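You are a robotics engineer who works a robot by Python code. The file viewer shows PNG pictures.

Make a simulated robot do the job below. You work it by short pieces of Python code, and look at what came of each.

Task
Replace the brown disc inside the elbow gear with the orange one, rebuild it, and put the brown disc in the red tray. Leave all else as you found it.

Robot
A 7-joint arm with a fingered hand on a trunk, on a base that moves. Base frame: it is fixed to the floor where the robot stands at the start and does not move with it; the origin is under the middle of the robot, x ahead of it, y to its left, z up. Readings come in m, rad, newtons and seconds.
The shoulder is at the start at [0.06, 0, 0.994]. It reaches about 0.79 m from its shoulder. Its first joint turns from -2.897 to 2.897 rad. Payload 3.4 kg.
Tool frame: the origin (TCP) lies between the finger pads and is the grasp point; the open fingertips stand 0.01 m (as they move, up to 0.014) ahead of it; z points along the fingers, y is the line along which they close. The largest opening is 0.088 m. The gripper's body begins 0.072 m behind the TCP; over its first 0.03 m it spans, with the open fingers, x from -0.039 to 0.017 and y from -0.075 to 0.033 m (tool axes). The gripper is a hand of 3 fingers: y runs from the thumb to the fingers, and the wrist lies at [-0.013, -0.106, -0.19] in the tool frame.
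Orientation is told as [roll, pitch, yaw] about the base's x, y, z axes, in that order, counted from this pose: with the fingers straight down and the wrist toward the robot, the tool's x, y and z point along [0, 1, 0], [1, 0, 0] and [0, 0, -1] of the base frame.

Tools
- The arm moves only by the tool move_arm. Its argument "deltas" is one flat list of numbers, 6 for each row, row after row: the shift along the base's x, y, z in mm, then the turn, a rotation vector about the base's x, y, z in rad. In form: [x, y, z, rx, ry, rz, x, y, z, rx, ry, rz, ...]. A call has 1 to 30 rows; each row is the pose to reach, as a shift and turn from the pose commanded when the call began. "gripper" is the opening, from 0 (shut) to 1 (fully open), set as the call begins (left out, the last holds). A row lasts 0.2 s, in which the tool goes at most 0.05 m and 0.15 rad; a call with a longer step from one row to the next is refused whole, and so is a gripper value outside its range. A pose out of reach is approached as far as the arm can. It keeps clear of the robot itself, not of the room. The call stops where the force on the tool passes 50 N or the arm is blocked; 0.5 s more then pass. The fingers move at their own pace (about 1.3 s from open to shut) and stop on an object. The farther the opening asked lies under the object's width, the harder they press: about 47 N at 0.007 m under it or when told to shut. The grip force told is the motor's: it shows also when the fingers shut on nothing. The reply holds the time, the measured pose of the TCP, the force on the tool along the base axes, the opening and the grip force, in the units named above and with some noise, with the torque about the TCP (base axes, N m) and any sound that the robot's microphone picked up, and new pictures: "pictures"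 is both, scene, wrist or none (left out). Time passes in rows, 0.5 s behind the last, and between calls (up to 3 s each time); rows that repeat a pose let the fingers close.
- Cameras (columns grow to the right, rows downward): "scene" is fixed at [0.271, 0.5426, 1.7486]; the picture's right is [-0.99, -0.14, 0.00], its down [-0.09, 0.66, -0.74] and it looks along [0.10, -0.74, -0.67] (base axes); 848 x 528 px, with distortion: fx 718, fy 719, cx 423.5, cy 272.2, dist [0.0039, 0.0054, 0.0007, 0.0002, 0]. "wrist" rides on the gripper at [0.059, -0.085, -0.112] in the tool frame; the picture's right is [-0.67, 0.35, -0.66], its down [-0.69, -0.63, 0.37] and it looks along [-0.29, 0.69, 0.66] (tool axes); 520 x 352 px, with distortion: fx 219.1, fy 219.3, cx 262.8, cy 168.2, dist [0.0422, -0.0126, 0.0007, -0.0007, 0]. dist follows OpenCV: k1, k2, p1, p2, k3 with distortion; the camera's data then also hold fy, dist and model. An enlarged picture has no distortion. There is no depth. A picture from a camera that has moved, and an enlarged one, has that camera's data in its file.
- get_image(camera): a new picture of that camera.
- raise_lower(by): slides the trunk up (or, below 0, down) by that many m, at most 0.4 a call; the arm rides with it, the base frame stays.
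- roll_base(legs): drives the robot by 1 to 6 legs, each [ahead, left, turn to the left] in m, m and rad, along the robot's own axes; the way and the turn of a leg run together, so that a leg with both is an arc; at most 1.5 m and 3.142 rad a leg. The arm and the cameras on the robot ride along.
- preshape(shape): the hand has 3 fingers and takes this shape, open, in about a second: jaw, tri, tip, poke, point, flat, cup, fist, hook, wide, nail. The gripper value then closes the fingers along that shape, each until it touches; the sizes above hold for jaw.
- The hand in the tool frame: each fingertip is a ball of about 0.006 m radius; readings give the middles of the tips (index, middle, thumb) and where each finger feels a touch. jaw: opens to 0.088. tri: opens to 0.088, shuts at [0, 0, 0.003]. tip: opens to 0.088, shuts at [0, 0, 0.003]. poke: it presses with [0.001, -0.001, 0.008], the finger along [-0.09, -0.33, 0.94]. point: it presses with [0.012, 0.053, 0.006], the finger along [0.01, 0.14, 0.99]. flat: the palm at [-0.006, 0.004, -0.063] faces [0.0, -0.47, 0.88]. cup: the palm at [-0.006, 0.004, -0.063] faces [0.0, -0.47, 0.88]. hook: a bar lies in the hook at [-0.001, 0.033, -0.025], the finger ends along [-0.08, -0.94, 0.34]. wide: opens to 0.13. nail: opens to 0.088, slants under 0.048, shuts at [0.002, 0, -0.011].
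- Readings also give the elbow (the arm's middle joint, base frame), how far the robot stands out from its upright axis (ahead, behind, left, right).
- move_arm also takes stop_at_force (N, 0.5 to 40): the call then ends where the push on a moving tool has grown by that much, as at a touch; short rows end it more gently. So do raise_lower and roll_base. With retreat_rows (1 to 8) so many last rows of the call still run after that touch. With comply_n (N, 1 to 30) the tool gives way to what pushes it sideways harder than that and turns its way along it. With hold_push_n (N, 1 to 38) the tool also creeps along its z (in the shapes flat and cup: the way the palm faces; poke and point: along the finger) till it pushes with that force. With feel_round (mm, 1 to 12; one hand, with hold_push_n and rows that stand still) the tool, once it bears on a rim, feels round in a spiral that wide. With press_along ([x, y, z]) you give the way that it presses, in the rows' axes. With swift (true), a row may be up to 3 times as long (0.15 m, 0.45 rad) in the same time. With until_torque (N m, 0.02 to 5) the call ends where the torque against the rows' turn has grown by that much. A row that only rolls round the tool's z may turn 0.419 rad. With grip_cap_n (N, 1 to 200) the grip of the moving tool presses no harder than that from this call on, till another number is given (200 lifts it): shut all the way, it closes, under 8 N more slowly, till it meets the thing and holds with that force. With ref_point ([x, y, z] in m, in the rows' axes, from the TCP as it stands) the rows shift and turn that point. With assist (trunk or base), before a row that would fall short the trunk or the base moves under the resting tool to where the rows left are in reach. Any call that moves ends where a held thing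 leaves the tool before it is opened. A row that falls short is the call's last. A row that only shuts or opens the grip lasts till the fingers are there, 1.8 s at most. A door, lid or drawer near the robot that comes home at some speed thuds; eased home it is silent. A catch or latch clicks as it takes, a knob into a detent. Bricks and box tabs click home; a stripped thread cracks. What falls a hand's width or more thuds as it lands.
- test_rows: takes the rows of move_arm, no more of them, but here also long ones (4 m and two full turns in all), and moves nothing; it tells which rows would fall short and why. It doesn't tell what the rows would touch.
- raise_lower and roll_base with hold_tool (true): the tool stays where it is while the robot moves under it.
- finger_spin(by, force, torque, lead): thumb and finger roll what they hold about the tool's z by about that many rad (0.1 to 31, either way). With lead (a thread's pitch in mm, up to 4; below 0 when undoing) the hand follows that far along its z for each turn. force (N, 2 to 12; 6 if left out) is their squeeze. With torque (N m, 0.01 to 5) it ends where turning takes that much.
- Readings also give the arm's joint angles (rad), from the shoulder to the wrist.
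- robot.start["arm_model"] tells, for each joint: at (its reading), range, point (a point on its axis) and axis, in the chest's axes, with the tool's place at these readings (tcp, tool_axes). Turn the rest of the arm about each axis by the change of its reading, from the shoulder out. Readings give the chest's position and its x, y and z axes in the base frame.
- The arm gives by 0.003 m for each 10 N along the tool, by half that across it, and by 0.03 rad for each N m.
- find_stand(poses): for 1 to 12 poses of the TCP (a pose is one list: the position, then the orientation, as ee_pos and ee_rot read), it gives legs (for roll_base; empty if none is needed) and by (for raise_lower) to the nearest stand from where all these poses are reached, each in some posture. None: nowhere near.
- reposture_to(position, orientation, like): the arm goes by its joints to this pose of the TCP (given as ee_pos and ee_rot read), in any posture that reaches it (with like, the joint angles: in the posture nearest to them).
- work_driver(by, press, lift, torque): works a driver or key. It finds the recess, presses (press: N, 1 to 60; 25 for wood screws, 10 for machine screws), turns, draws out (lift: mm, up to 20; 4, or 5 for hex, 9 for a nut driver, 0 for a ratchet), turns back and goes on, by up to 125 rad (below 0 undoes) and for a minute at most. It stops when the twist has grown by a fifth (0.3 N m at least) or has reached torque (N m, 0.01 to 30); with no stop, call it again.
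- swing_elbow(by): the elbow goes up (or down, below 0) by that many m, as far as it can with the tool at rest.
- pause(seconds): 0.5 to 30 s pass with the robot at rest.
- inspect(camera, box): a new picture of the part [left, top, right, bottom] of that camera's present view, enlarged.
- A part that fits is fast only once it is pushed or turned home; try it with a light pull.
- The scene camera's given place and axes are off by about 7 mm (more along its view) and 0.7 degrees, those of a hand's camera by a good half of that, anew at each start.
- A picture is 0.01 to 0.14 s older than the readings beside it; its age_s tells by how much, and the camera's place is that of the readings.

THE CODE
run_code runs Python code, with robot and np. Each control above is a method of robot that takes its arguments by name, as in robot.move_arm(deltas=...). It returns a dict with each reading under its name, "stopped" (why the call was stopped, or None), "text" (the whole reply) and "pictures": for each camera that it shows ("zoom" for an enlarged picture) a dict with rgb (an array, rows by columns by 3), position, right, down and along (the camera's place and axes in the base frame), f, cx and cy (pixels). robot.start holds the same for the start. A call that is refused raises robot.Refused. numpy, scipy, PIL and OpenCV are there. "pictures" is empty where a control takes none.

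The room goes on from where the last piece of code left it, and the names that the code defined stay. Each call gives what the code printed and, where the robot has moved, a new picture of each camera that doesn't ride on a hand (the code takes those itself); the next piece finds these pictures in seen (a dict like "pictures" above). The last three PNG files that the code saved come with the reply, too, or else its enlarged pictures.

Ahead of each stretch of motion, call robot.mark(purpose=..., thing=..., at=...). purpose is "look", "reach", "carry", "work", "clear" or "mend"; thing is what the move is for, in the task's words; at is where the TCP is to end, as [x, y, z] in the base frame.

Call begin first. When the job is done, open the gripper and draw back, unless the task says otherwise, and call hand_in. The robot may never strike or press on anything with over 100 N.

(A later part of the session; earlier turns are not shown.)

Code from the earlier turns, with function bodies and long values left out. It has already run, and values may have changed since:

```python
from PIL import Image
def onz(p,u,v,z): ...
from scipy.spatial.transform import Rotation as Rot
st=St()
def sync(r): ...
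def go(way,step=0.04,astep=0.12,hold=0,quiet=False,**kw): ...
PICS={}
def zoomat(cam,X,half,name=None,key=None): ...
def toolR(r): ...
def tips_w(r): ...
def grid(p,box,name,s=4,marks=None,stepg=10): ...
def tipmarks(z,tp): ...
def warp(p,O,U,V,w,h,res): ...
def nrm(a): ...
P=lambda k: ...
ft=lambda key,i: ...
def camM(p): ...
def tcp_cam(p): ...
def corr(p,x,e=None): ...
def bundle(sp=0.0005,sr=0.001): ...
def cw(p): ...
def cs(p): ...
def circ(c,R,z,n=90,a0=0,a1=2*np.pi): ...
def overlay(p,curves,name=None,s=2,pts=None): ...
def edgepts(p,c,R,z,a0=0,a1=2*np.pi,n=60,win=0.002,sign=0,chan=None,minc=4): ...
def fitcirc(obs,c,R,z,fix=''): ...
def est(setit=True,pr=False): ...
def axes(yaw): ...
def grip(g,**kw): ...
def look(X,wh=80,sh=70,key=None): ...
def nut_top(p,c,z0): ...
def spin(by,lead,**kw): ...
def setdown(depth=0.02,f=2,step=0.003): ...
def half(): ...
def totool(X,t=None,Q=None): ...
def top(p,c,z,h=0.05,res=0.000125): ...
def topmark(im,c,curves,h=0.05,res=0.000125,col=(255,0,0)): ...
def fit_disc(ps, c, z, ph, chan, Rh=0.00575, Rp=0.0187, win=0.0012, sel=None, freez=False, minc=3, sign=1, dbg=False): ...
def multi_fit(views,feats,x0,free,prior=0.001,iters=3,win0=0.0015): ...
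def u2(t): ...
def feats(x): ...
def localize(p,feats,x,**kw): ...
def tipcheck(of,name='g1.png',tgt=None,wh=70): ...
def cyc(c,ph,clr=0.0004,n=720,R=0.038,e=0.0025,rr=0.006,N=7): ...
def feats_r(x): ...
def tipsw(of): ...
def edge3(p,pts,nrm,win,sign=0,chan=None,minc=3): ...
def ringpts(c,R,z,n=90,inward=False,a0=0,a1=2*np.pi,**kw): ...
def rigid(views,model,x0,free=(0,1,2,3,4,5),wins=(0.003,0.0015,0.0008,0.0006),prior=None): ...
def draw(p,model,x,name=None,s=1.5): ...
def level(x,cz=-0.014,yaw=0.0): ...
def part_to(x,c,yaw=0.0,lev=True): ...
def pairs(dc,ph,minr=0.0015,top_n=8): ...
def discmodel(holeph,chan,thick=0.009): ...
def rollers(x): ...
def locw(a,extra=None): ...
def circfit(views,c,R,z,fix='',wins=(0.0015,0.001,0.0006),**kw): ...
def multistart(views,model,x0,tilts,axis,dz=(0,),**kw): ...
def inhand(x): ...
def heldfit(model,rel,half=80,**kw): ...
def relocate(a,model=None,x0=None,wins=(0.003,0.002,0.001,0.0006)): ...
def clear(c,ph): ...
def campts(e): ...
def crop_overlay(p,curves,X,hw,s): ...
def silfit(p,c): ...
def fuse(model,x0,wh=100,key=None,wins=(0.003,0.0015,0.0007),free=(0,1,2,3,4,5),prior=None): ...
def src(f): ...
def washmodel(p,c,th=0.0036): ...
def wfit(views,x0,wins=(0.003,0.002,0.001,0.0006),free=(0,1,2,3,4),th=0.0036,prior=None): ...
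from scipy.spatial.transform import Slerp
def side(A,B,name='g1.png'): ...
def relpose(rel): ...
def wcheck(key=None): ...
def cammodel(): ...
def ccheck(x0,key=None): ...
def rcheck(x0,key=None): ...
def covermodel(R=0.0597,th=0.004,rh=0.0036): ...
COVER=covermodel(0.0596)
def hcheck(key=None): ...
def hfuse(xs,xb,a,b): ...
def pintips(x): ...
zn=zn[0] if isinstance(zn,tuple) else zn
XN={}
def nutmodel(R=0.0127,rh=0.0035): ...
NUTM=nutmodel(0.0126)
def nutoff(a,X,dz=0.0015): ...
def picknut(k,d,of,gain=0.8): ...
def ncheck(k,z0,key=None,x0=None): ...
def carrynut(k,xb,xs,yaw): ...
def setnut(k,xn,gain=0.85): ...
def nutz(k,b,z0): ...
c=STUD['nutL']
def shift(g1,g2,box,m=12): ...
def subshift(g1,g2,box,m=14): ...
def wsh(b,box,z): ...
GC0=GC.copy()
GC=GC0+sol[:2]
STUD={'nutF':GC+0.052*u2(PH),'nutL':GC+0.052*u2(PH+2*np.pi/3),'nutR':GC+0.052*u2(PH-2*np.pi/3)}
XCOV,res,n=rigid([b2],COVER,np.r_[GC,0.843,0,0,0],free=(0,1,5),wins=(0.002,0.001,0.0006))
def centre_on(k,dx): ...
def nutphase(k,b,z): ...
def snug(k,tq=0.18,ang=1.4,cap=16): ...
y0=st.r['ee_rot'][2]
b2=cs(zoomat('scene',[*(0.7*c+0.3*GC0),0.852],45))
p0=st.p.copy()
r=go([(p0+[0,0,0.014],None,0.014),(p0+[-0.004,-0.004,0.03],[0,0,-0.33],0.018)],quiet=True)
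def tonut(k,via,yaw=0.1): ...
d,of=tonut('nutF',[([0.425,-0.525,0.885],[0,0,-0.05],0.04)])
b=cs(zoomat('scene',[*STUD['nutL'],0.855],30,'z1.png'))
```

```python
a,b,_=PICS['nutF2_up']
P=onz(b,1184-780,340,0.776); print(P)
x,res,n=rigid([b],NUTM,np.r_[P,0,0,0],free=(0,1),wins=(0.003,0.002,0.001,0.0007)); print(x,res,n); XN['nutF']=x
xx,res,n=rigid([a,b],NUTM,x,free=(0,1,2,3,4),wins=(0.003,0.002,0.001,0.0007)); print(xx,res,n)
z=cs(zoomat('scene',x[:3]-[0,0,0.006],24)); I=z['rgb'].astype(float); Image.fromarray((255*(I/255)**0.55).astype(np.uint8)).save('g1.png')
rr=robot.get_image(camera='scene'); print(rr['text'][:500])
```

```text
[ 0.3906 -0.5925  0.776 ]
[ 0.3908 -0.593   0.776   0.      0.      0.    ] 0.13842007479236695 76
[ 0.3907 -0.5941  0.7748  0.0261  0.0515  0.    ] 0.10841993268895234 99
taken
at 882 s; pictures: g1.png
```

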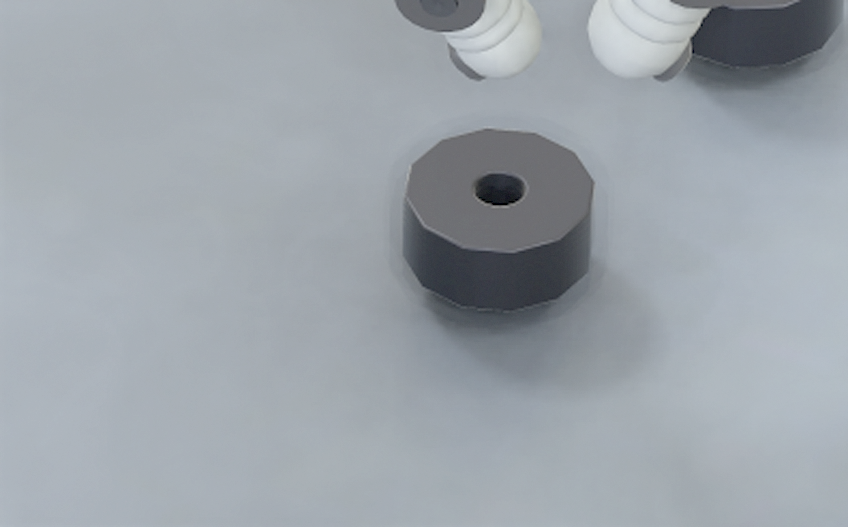

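```python
def phase_at(b,c,z):
    STUD['_']=np.array(c[:2]); o=nutphase('_',b,z); del STUD['_']; return o
x,res,n=rigid([z],NUTM,XN['nutF'],free=(0,1),wins=(0.003,0.002,0.001,0.0007)); print(x,res,n); XN['nutF']=x
phF=phase_at(z,x,0.776); print('corner now',phF)
b=PICS['nutF2_pre'][1]; x1=rigid([b],NUTM,[0.3787,-0.5922,0.776,0,0,0],free=(0,1),wins=(0.002,0.001,0.0007))[0]; print('corner at failed pinch (yaw .099)',phase_at(b,x1,0.776))
b=PICS['nutL2_pre'][1]; print('corner at first nut (yaw .102)',phase_at(b,XN['nutL'],0.776))
print('nutR',phase_at(zn,XN['nutR'],0.776))
for k in ('nutL_4','nutF_4','nutR_4'): print(PICS[k][-1]['touch'],PICS[k][-1]['fingertips'])
```

```text
[ 0.3894 -0.5913  0.776   0.      0.      0.    ] 0.11358282984075263 91
corner now (np.float64(0.24711712970885355), np.float64(0.18350551949829472))
corner at failed pinch (yaw .099) (np.float64(-0.13272281783740347), np.float64(0.17361405736435537))
corner at first nut (yaw .102) (np.float64(0.05576629838667724), np.float64(0.17404150816034183))
nutR (np.float64(-0.0804378264372526), np.float64(0.175476712055752))
[[-0.0003, 0.012, 0.0044], None, [0.0001, -0.0135, 0.0024]] [[-0.0002, 0.0154, 0.004], [-0.0064, -0.0006, -0.0496], [-0.0002, -0.0161, 0.002]]
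[[-0.0003, 0.0121, 0.003], None, [0.0011, -0.0124, 0.0021]] [[0.0003, 0.0155, 0.0034], [-0.0073, -0.0012, -0.0489], [0.0029, -0.0172, 0.0027]]
[[0.0, 0.012, 0.0035], None, [-0.0005, -0.0136, 0.0027]] [[0.0004, 0.0159, 0.003], [-0.0073, -0.0006, -0.0497], [-0.0006, -0.0168, 0.0034]]
at 882 s; pictures: none, as the robot has not moved
```

```python
X=XN['nutF']; robot.mark(purpose='mend',thing='thumb nut',at=[X[0],X[1],0.774])
r=go([([X[0]-0.0005,X[1]-0.001,0.796],[0,0,0.0],0.004)],gripper=0.42,grip_cap_n=10,hold=1)
a,b=look([*X[:2],0.78],70,40,key='nutF3_pre')
of=nutoff(a,X); tp=tipcheck(of,'g1.png'); d=(tp[0]+tp[2])/2-X[:3]; print('of',of*1000,'tips-nut',d*1000)
```

```text
t 883.3 pos [0.3886, -0.5915, 0.7953] rot [0.003, -0.001, 0.002] F [-0.8, -0.7, -0.3] T [-0.02, 0.0, 0.01] w 0.0358 ff 0.0 stop None
   > joints allow a turn about the tool's z of: [3.316, -1.222]
of [ 1.733   0.7444 -1.5   ] tips-nut [ 0.4533  0.3724 15.039 ]
at 883 s; pictures: scene, look.png, g1.png
```

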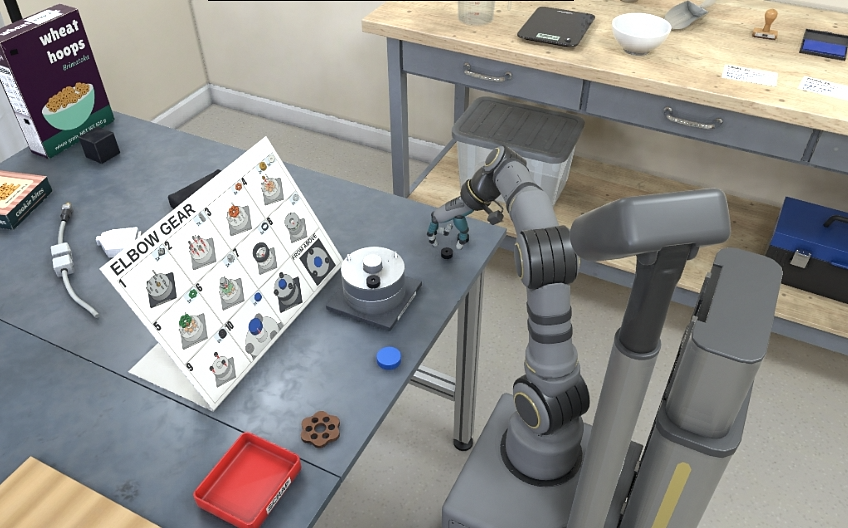

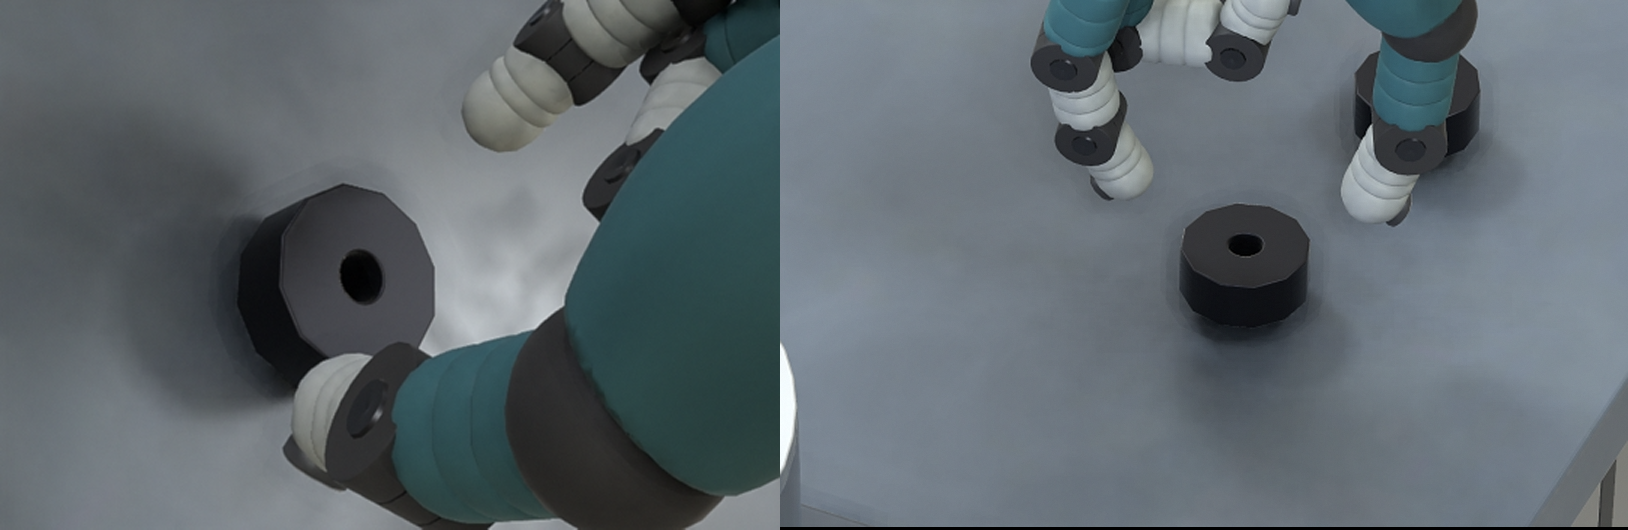

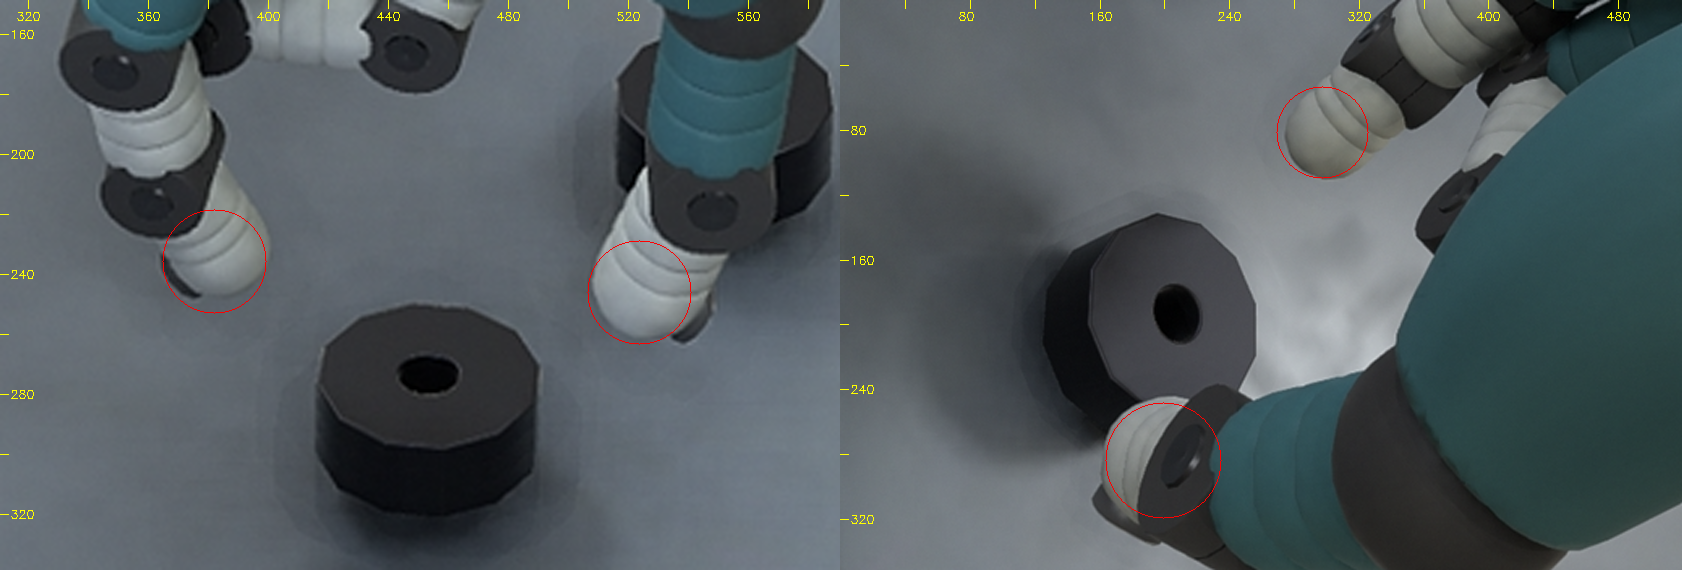

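```python
def picknut(k,d,of,gain=0.8,cap=10,lift=0.016):
    p0=st.p.copy(); sh=np.r_[-gain*d[:2],0]; dz=d[2]+0.0052
    r=go([(p0+sh+[0,0,-dz*0.55],None,0.012),(p0+sh+[0,0,-dz],None,0.01)],quiet=True)
    tp=tipsw(of); print('tips-nut',((tp[0]+tp[2])/2-XN[k][:3])*1000,r.get('touch'))
    r=go([(st.p,None)],gripper=0.0,grip_cap_n=cap,hold=1); print(r['fingertips'])
    robot.mark(purpose='carry',thing='thumb nut',at=[*STUD[k],0.862])
    p0=st.p.copy()
    r=go([(p0+[0,0,lift],None,0.008)]); t,Q=est(False,True); print(r['fingertips'])
    a,b=look(t-[0,0,0.003],55,35,key=k+'2_up')
    x0=XN[k]+np.r_[st.p-p0,0,0,0]
    xb,res,n=rigid([b],NUTM,x0,free=(0,1,3,4),wins=(0.003,0.002,0.001,0.0007)); print('scene',xb,res,n)
    xs,res,n=rigid([a],NUTM,xb-np.r_[of,0,0,0],free=(0,1,2,3,4),wins=(0.003,0.002,0.001,0.0007)); print('wrist',xs,res,n, 'in hand',inhand(xs)[0]*1000)
    side(draw(a,NUTM,xs,None,1.5),draw(b,NUTM,xb,None,1))
    return xb,xs
d[:2]=[0.0003,-0.0003]
xb_,xs=picknut('nutF',d,of)
```

```text
tips-nut [-0.0683  0.4288 -5.2802] None
t 885.7 pos [0.3881, -0.5907, 0.7744] rot [0.003, -0.001, 0.002] F [0.5, -0.7, -0.4] T [-0.01, 0.03, -0.02] w 0.0228 ff 9.5 stop None
   > mean force: [-0.14, -0.21, 0.16]
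   > touch: [[0.0006, 0.0141, 0.0029], -, [-0.0001, -0.0107, 0.0023]]
   > joints allow a turn about the tool's z of: [3.491, -1.396]
[[-0.0004, 0.0173, 0.0039], [-0.0064, -0.0028, -0.046], [0.0001, -0.0149, 0.0017]]
t 886.6 pos [0.3874, -0.5918, 0.7918] rot [0.003, -0.001, 0.002] F [0.5, 1.1, -0.1] T [0.02, -0.02, -0.03] w 0.0228 ff 9.9 stop None
   > touch: [[0.0003, 0.0149, 0.003], -, [-0.0002, -0.0112, 0.0018]]
   > joints allow a turn about the tool's z of: [3.316, -1.222]
  est [ 0.3879 -0.5888  0.7931] [ 0.0038 -0.0013 -0.0009] cmd-est [ 0.7862 -3.351  -1.3228] read-est [-0.4879 -3.0485 -1.2838]
[[-0.0004, 0.0173, 0.0039], [-0.0073, -0.0022, -0.0492], [0.0001, -0.0149, 0.0017]]
scene [ 0.39   -0.5919  0.792   0.0052  0.027   0.    ] 0.12179964483985395 88
wrist [ 0.3874 -0.5885  0.7969  0.011   0.048   0.    ] 0.12192610235156609 73 in hand [ 0.2406 -0.5065 -3.822 ]
at 887 s; pictures: scene, look.png, g1.png
```

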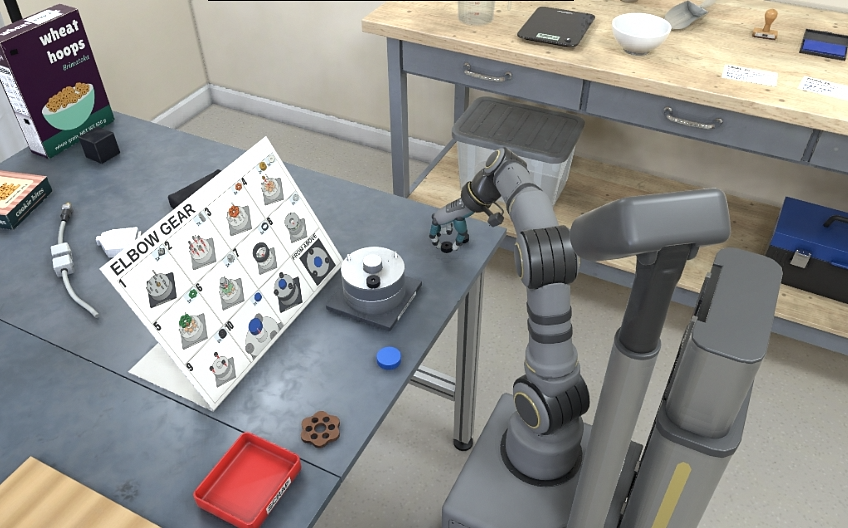

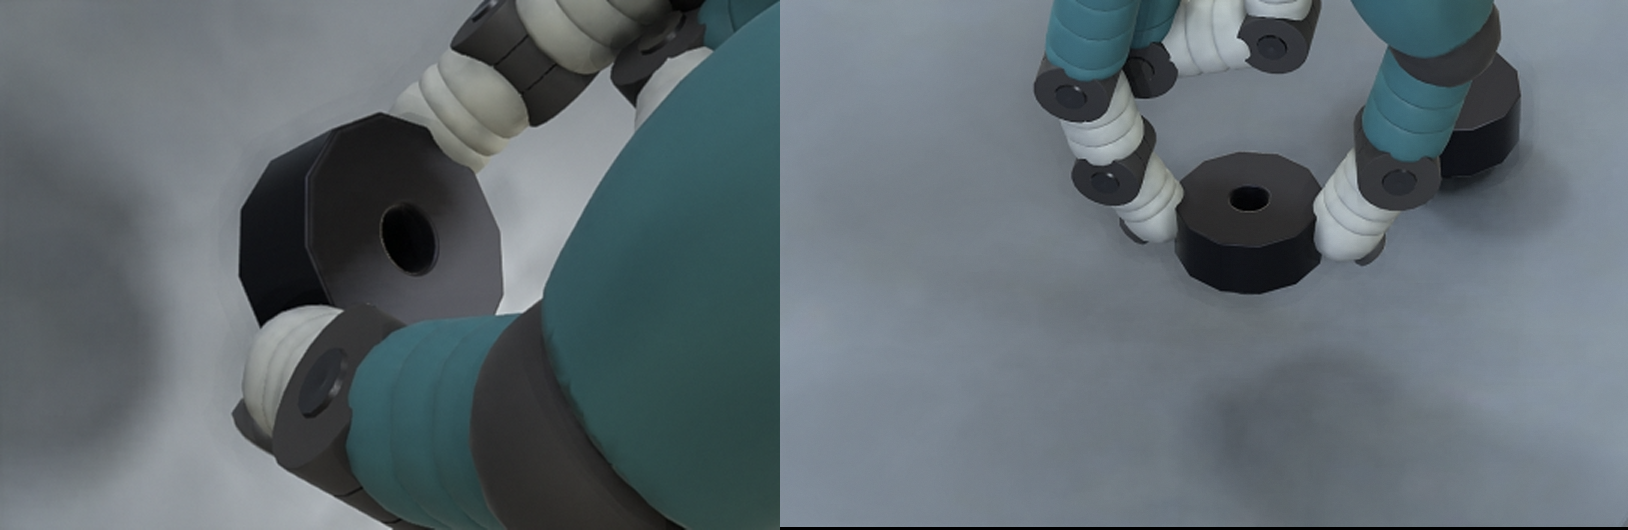

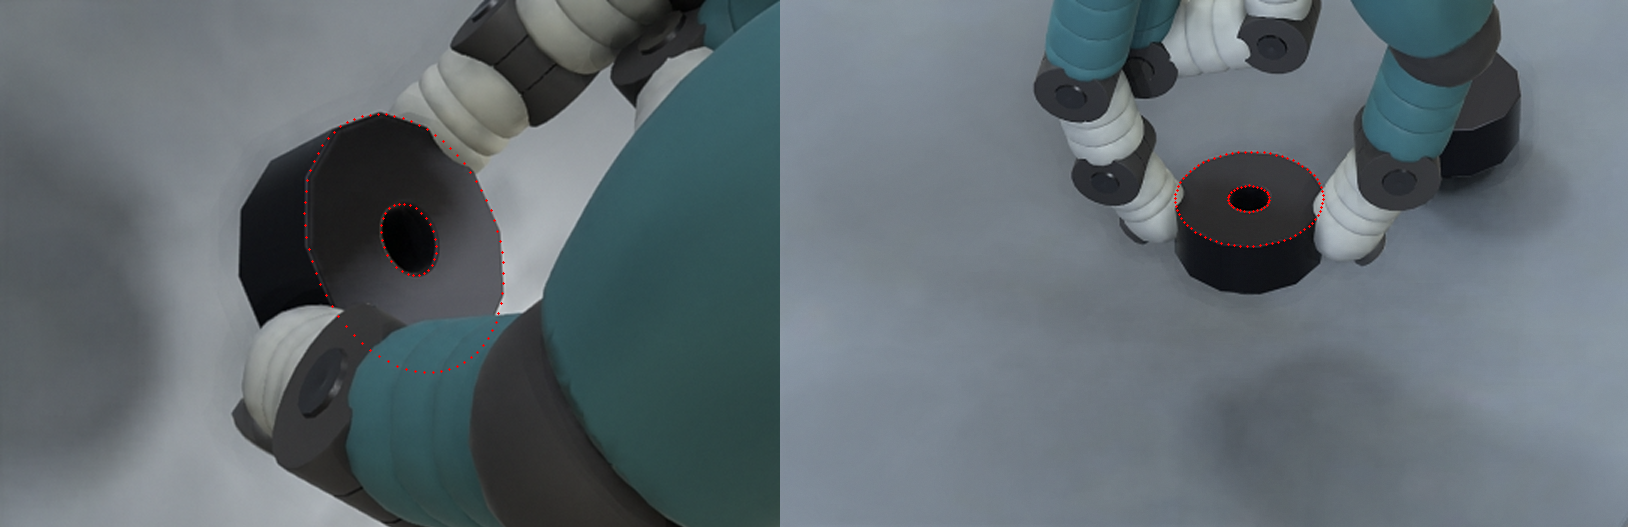

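```python
def carrynut(k,xb,xs,yaw):
    x=xb.copy(); x[3:5]=0.5*xb[3:5]+0.25*xs[3:5]; c=STUD[k]
    pt,Rt=part_to(x,[c[0]-0.001,c[1]-0.0005,0.873],yaw=yaw-st.R.as_euler('xyz')[2]); print(pt,Rt.as_euler('xyz'))
    p0=st.p.copy(); dv=pt[:2]-p0[:2]; L=np.linalg.norm(dv); e=dv/L
    sl=Slerp([0,1],Rot.concatenate([st.R,Rt]))
    way=[(np.r_[p0[:2]+0.02*e,0.84],sl(0.15),0.025),(np.r_[p0[:2]+0.075*e,0.885],sl(0.5),0.03),(np.r_[pt[:2]-0.014*e,0.886],Rt,0.032),(np.r_[pt[:2],0.879],Rt,0.012),(pt,Rt,0.006)]
    r=go(way); return ncheck(k,0.873,k+'2_over')
xn=carrynut('nutF',xb_,xs,0.3)
```

```text
[ 0.5629 -0.4658  0.8727] [-0.0054 -0.0255  0.3001]
t 889.8 pos [0.5637, -0.4633, 0.8727] rot [-0.003, -0.025, 0.295] F [0.6, -1.4, -0.5] T [-0.07, -0.05, -0.02] w 0.021 ff 10.4 stop None
   > touch: [[0.0, 0.0132, 0.0025], -, [-0.0002, -0.0112, 0.0026]]
   > joints allow a turn about the tool's z of: [2.618, -0.873]
  wrist off [ 0.2125  0.7733 -1.3304] 0.04990680568293243 65
  scene [ 0.5656 -0.4651  0.873   0.      0.      0.    ] 0.10044208424242473 87
  fused [ 0.5647 -0.4628  0.8749 -0.0095 -0.0202  0.    ] 0.12863695233444883 153 top-stud [-0.3983  1.9143] bottom-stud [-0.0748  1.7628]
at 890 s; pictures: scene, look.png, g1.png
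```

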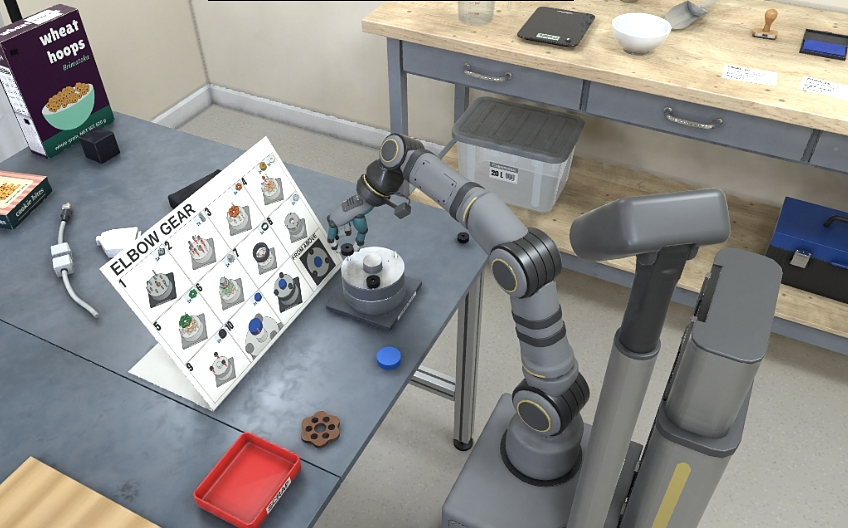

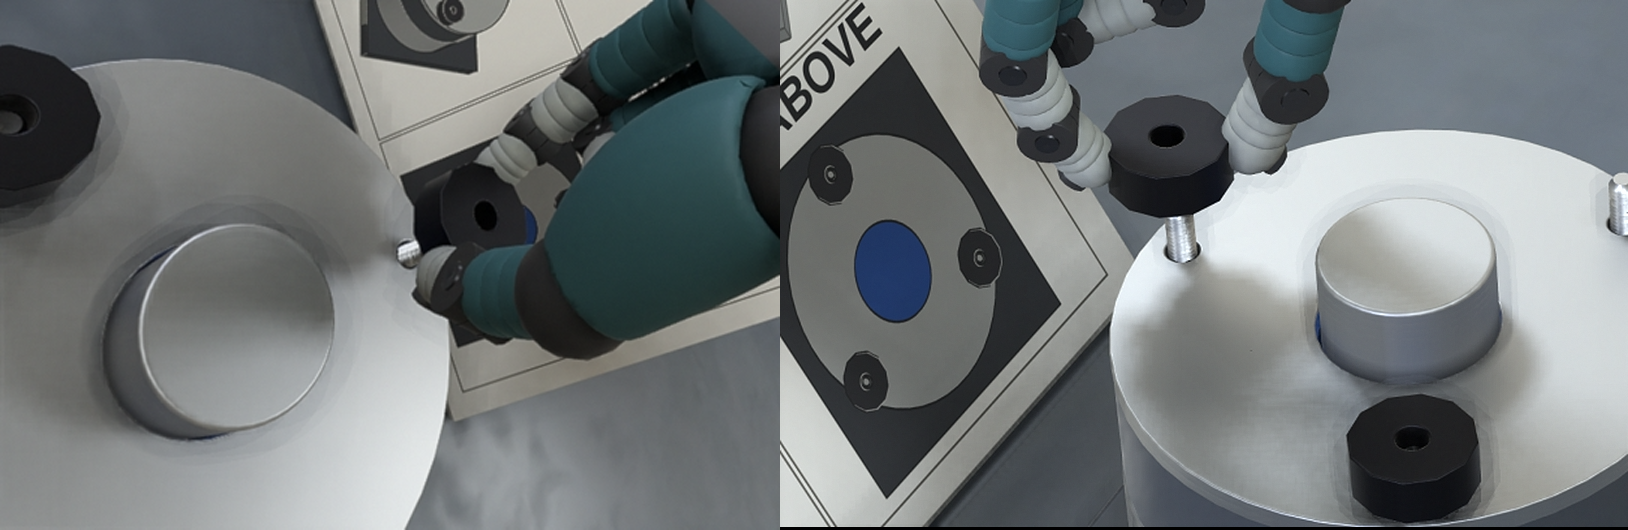

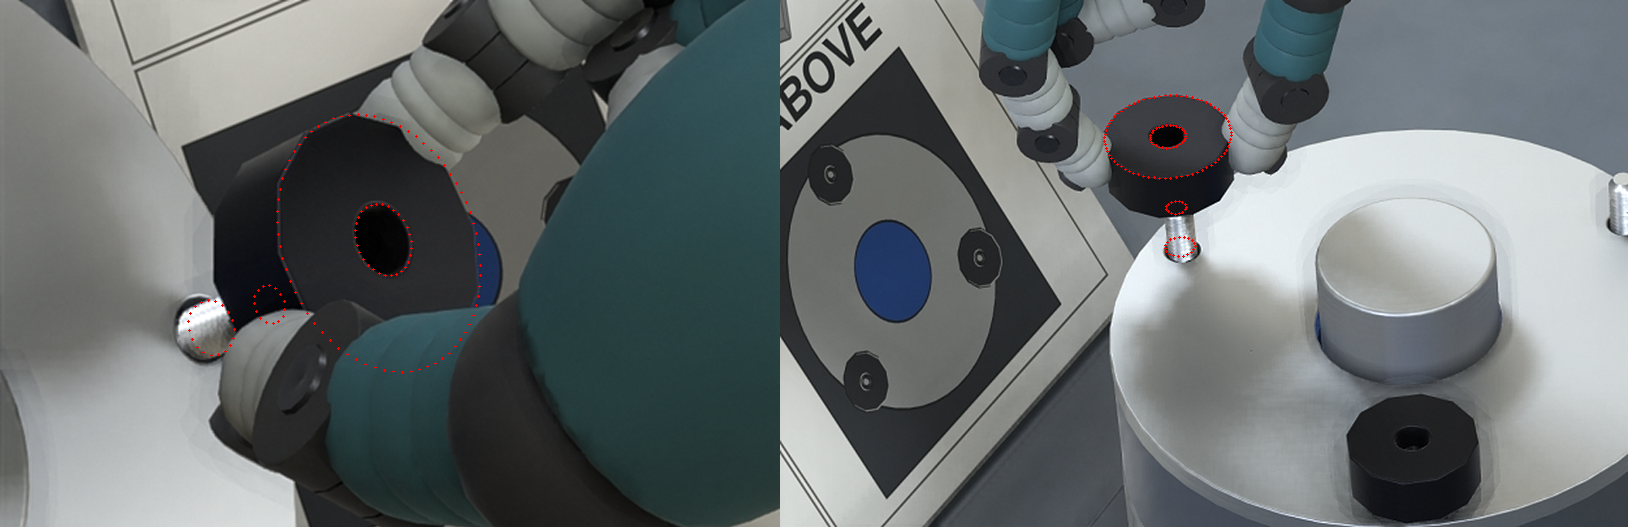

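```python
xn=setnut('nutF',xn,gain=0.8)
```

```text
t 892.5 pos [0.5637, -0.4662, 0.8615] rot [0.009, -0.007, 0.294] F [-0.2, 1.5, -1.7] T [-0.02, -0.02, 0.01] w 0.0215 ff 10.0 stop stopped in row 11: the force on the tool changed by as much as was asked; the commanded pose now lies on the row's line, as far along as the tool got
   > touch: [[0.0004, 0.0133, 0.0032], -, [-0.0002, -0.0103, 0.0021]]
   > joints allow a turn about the tool's z of: [2.618, -0.873]
   > stopped in row 11: the force on the tool changed by as much as was asked; the commanded pose now lies on the row's line, as far along as the tool got
  est [ 0.5632 -0.4659  0.8605] [ 0.0105 -0.0076  0.2965] cmd-est [ 0.5014 -0.282   0.9649] read-est [ 0.5014 -0.282   0.9649]
[[-0.0004, 0.0173, 0.0039], [-0.0073, -0.0022, -0.0492], [-0.0002, -0.0148, 0.0017]]
  wrist off [0.4062 0.9386 0.4939] 0.03150583064219503 50
  scene [ 0.5649 -0.4658  0.862   0.      0.      0.    ] 0.11644149646539148 89
  fused [ 0.5645 -0.4646  0.863   0.0023 -0.0026  0.    ] 0.10913809522802159 158 top-stud [-0.5888  0.0422] bottom-stud [-0.5472  0.0792]
at 892 s; pictures: scene, look.png, g1.png
```

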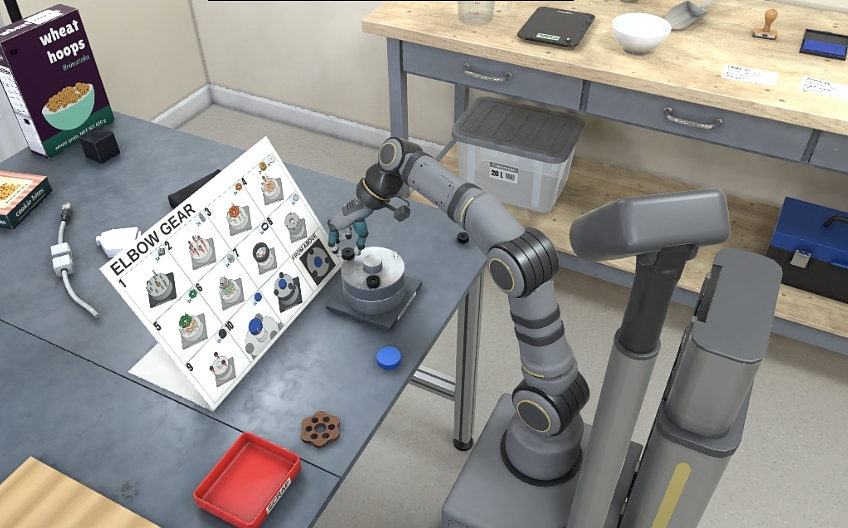

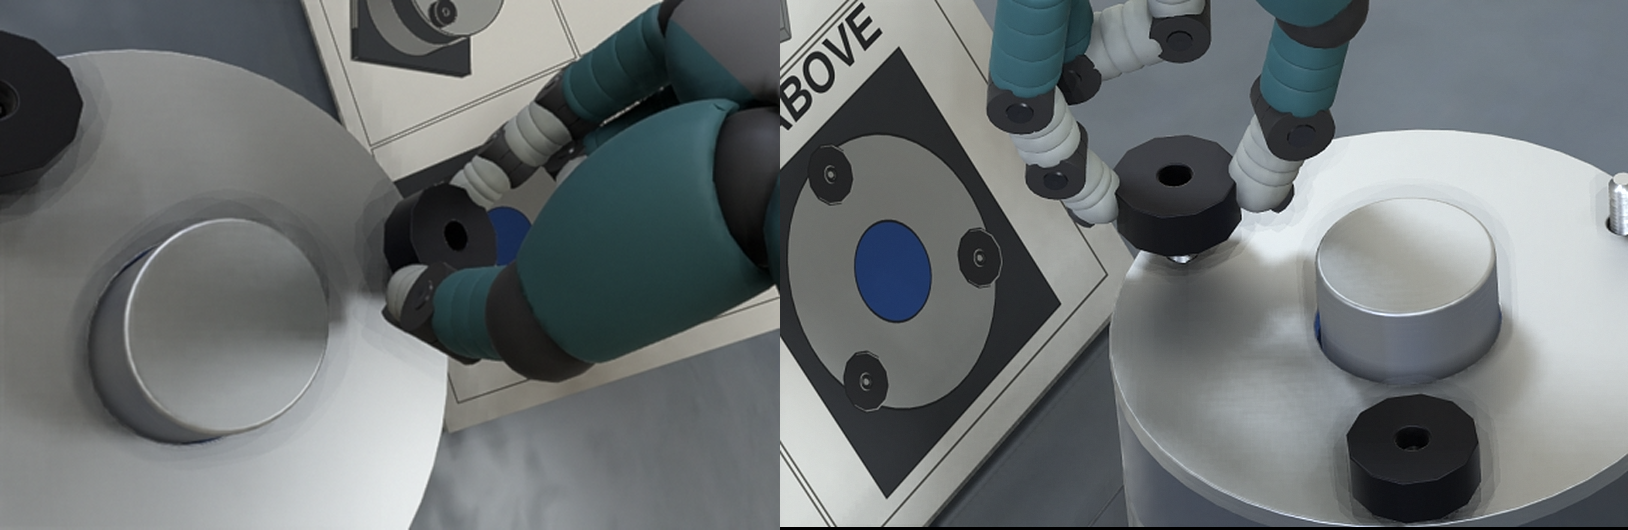

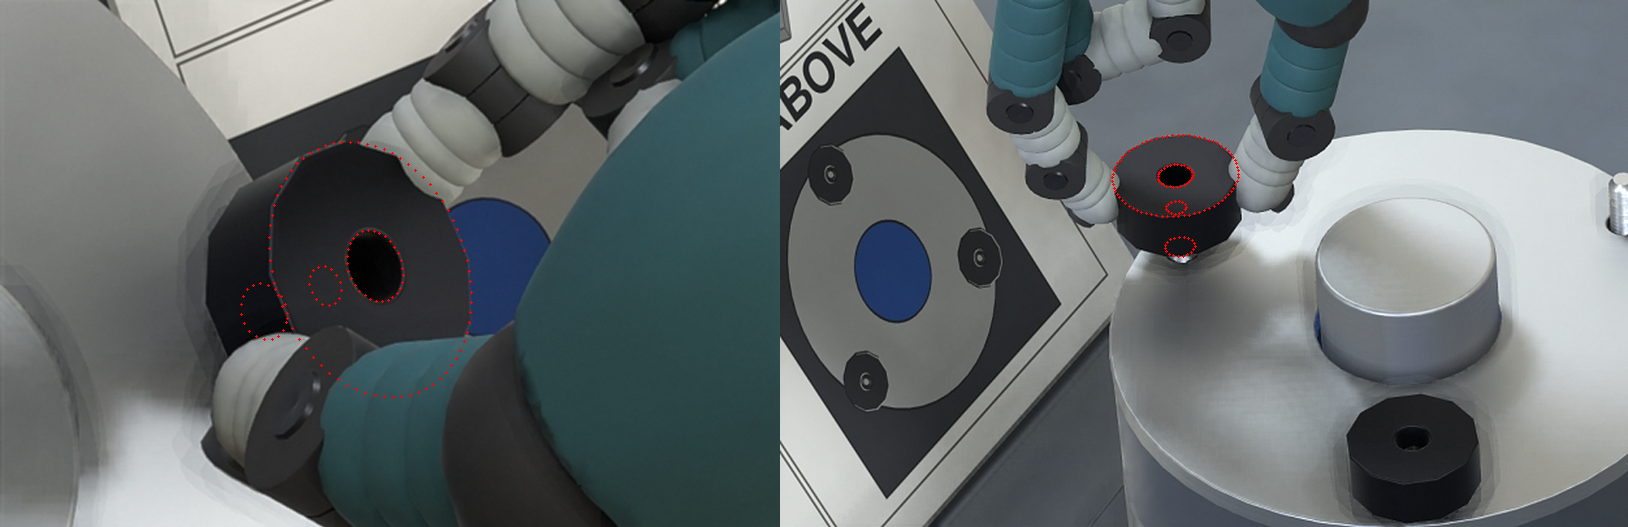

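```python
def nstate(k,z0,name=None):
    b=cs(zoomat('scene',[*STUD[k],0.857],30,name)); z=nutz(k,b,z0)
    a=cw(zoomat('wrist',[*(0.7*STUD[k]+0.3*GC),0.852],130)); aq,dx,res,n=relocate(a,COVER,XCOV,wins=(0.003,0.002,0.001,0.0006))
    t,Q=est(False); off=t+dx-np.r_[STUD[k],z[0]]
    print('  nut top %.4f (res %.2f n %d) phase %.3f  TCP-nut'%(z[0],z[1],z[2],nutphase(k,b,z[0])[0]),np.round(off*1000,1),'tilt',np.round(Q.as_euler('xyz'),3))
    return z[0],off
z,off=nstate('nutF',0.863)
r=go([(st.p+[0.0003,0.0005,0],[0,0,0.3])],quiet=True)
for i in range(2):
    r=spin(6.2,1.0,force=6); sync(r)
    z,off=nstate('nutF',z-0.0012,'z1.png')
    if r['stopped'] or z<0.8598 or np.linalg.norm(off[:2])>0.0025 or off[2]<-0.0045: break
```

```text
nut top 0.8628 (res 0.18 n 86) phase 0.009  TCP-nut [-1.5 -0.3 -1.7] tilt [ 0.01  -0.008  0.297]
t 913.4 pos [0.5641, -0.4658, 0.8611] rot [0.0, -0.006, 0.303] F [-0.6, -0.2, -0.1] T [-0.01, 0.0, 0.02] w 0.028 ff 0.1 stop None
   > fingers rolled: 6.161
   > strokes: 10
[[0.0066, 0.0202, 0.0035], [-0.0071, -0.0015, -0.0427], [-0.0056, -0.0189, 0.003]] wall 70.14222025871277
  est [ 0.5631 -0.4653  0.8614] [ 0.0009 -0.0042  0.3022] cmd-est [ 0.8691 -0.4059  0.0906] read-est [ 0.9691 -0.5059 -0.3094]
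  nut top 0.8614 (res 0.17 n 85) phase -0.087  TCP-nut [-0.9  0.  -1. ] tilt [ 0.001 -0.004  0.302]
t 935.9 pos [0.5643, -0.4662, 0.859] rot [0.0, -0.006, 0.303] F [-0.2, 0.5, -0.3] T [-0.01, -0.01, -0.01] w 0.0261 ff 0.0 stop None
   > mean force: [-0.49, -0.28, 0.13]
   > fingers rolled: 6.178
   > strokes: 10
[[0.0065, 0.0212, 0.0028], [-0.0071, -0.0015, -0.0427], [-0.007, -0.0203, 0.0035]] wall 86.6210069656372
  est [ 0.5634 -0.4658  0.8602] [ 0.     -0.0071  0.3038] cmd-est [0.6889 0.0366 0.8954] read-est [ 0.8889 -0.3634 -1.2046]
  nut top 0.8600 (res 0.14 n 85) phase 0.196  TCP-nut [-1.1  0.2 -0.4] tilt [ 0.    -0.007  0.304]
at 936 s; pictures: scene, z1.png
```

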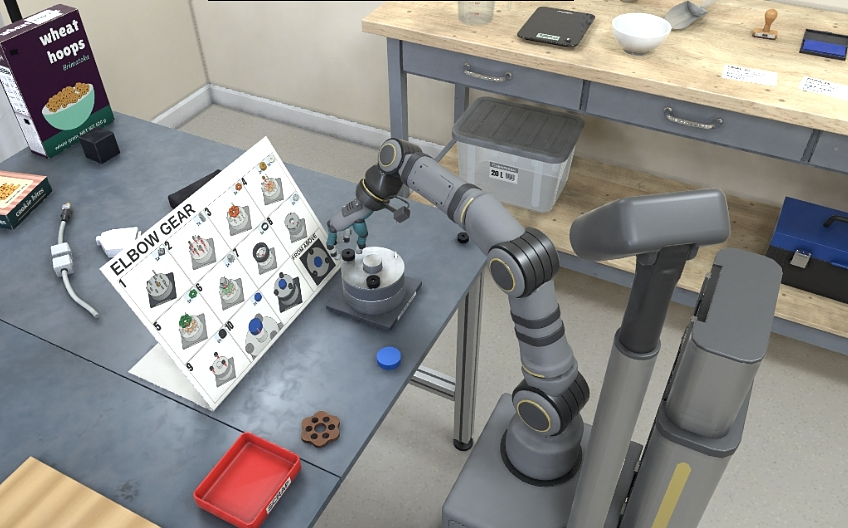

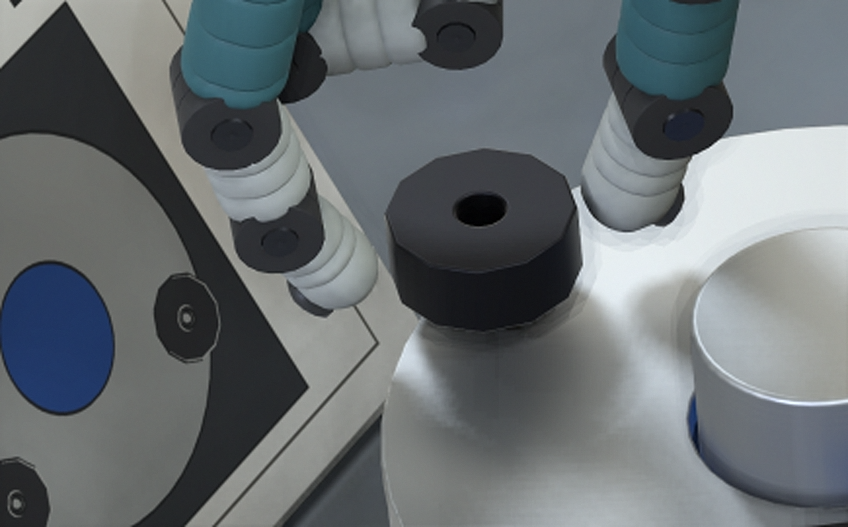

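```python
c0=GC0+0.052*u2(-0.2967); print('as found',rigid([PICS['nutL_at'][1]],NUTM,np.r_[c0,0.859,0,0,0],free=(2,),wins=(0.002,0.001,0.0007)))
r=go([(st.p+[0.0005,0,-0.001],None)],quiet=True)
r=spin(5.5,1.0,force=6); sync(r)
z,off=nstate('nutF',0.8588,'z1.png')
```

```text
as found (array([ 0.5641, -0.4628,  0.8588,  0.    ,  0.    ,  0.    ]), 0.10357122315959866, 84)
t 957.2 pos [0.5646, -0.467, 0.8579] rot [0.0, -0.006, 0.303] F [0.3, 0.0, -0.6] T [-0.02, 0.02, 0.03] w 0.0268 ff 0.0 stop None
   > mean force: [0.1, -0.16, 0.16]
   > fingers rolled: 5.533
   > strokes: 9
[[0.0064, 0.0201, 0.0036], [-0.0077, -0.0037, -0.042], [-0.0049, -0.0196, 0.0034]] wall 93.97595572471619
  est [ 0.5637 -0.4668  0.8593] [-0.0001 -0.0061  0.3021] cmd-est [ 1.1393  0.5513 -1.3296] read-est [ 0.9393 -0.2487 -1.4296]
  nut top 0.8588 (res 0.17 n 86) phase -0.177  TCP-nut [-0.4 -0.4 -1.2] tilt [-0.    -0.006  0.302]
at 957 s; pictures: scene, z1.png
```

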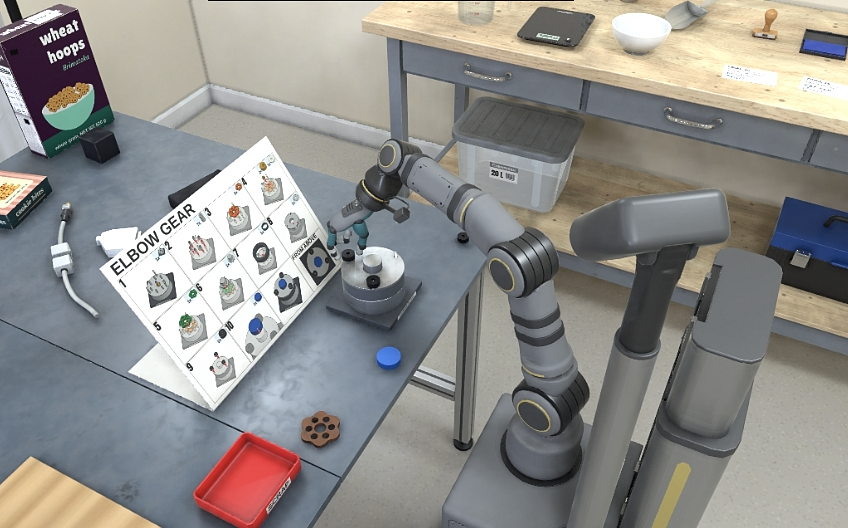

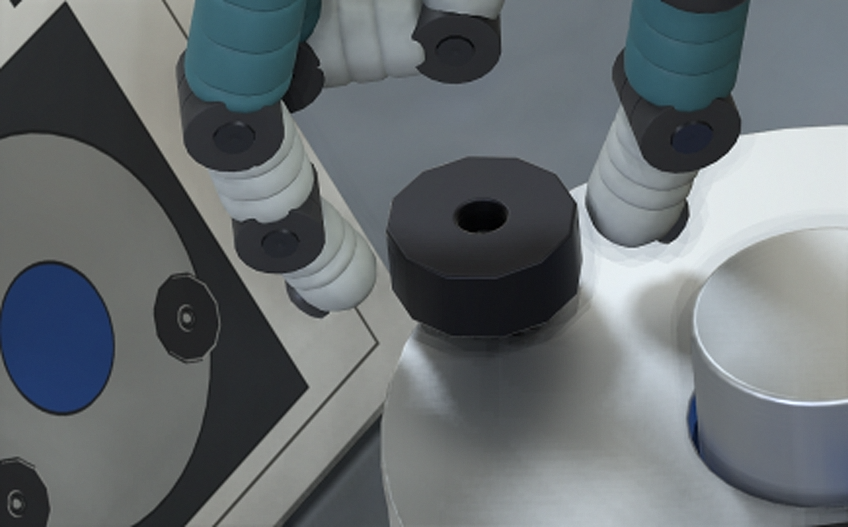

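```python
def snug(k,tq=0.12,ang=1.4,cap=16):
    robot.mark(purpose='work',thing='thumb nut',at=[*STUD[k],0.857])
    r=go([(st.p,None)],gripper=0.0,grip_cap_n=cap,hold=2); print(r['fingertips'])
    b=cs(zoomat('scene',[*STUD[k],0.855],30)); print('before',nutz(k,b,0.859),nutphase(k,b,0.8588))
    y0=r['ee_rot'][2]
    r=go([(st.p-[0,0,ang/6.28*0.001],Rot.from_rotvec([0,0,-ang])*st.R)],astep=0.06,until_torque=tq,stop_at_force=6); print(r['fingertips'],'turned',y0-r['ee_rot'][2])
    b=cs(zoomat('scene',[*STUD[k],0.855],30,'z1.png')); print('after',nutz(k,b,0.859),nutphase(k,b,0.8588))
    return r
r=snug('nutF')
```

```text
t 959.0 pos [0.5653, -0.468, 0.8566] rot [0.0, -0.006, 0.303] F [-3.0, -0.8, -0.1] T [-0.01, -0.01, 0.0] w 0.0203 ff 12.5 stop None
   > mean force: [-0.39, -1.08, 0.11]
   > touch: [[0.0014, 0.0131, 0.0032], -, [0.0008, -0.0117, 0.003]]
   > joints allow a turn about the tool's z of: [2.618, -0.873]
[[-0.0002, 0.0177, 0.0027], [-0.0067, -0.0029, -0.0482], [-0.001, -0.016, 0.0029]]
before (np.float64(0.8587551307817178), 0.1593853902636666, 82) (np.float64(-0.16557448035323521), np.float64(0.18427343858417156))
t 964.3 pos [0.5635, -0.4666, 0.8569] rot [0.007, -0.006, -1.101] F [-1.6, 1.7, 0.1] T [-0.01, -0.01, 0.03] w 0.0197 ff 15.5 stop None
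   > touch: [[0.0017, 0.0141, 0.0029], -, [0.0002, -0.011, 0.0034]]
   > joints allow a turn about the tool's z of: [1.222, -2.269]
[[0.0019, 0.0162, 0.0025], [-0.0068, -0.0019, -0.049], [0.0003, -0.0155, 0.0025]] turned 1.404
after (np.float64(0.8584571008121977), 0.1365141110479251, 28) (np.float64(0.22657126519533308), np.float64(0.013573786136045655))
at 964 s; pictures: scene, z1.png
```

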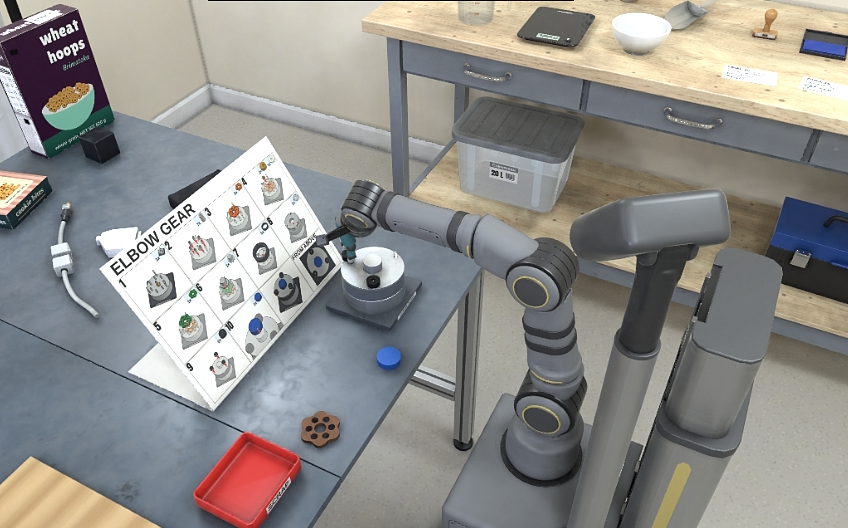

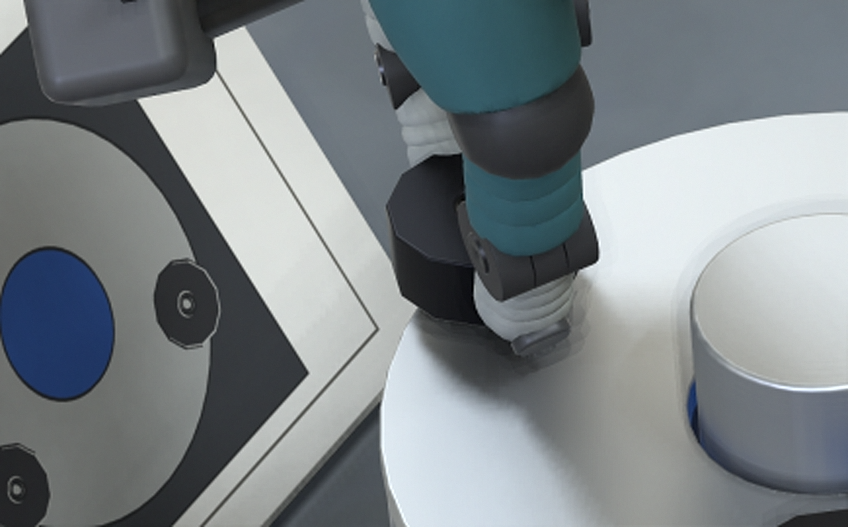

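```python
def rewind(k,yaw):
    r=go([(st.p,None)],gripper=0.37,quiet=True)
    r=go([(st.p,[0,0,yaw])],astep=0.14,quiet=True); print(r['force'],r.get('touch'))
    return nstate(k,0.8586)
z,off=rewind('nutF',0.3)
r=snug('nutF')
```

```text
[0.4, 0.0, 0.8] None
  nut top 0.8587 (res 0.17 n 85) phase 0.165  TCP-nut [-0.5  0.6 -1.7] tilt [0.003 0.002 0.303]
t 969.7 pos [0.565, -0.4667, 0.8575] rot [0.005, -0.001, 0.299] F [0.5, 0.3, 0.9] T [-0.06, -0.03, 0.03] w 0.0206 ff 16.3 stop None
   > mean force: [0.3, 0.05, 0.16]
   > touch: [[0.0004, 0.0136, 0.0026], -, [0.0002, -0.013, 0.0027]]
   > joints allow a turn about the tool's z of: [2.618, -0.873]
[[0.0008, 0.0155, 0.0033], [-0.0074, -0.0039, -0.045], [-0.0002, -0.0156, 0.0018]]
before (np.float64(0.8586048873874694), 0.15041593766546013, 84) (np.float64(0.18679782584236035), np.float64(0.15808704639756177))
t 976.4 pos [0.567, -0.4654, 0.8569] rot [0.005, -0.003, -0.651] F [2.3, 2.1, 0.9] T [0.0, -0.01, 0.08] w 0.0201 ff 15.5 stop stopped in row 18: the torque grew by the amount asked; the commanded pose is now the measured one
   > touch: [[-0.0003, 0.0134, 0.0026], -, [0.0007, -0.0124, 0.0018]]
   > joints allow a turn about the tool's z of: [1.745, -1.92]
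   > stopped in row 18: the torque grew by the amount asked; the commanded pose is now the measured one
[[0.0014, 0.0154, 0.0038], [-0.0071, -0.0019, -0.0499], [0.001, -0.0157, 0.0021]] turned 0.95
after (np.float64(0.8585228290001073), 0.15096252726581882, 56) (np.float64(-0.08243550429624276), np.float64(0.17298051988939966))
at 976 s; pictures: scene, z1.png
```

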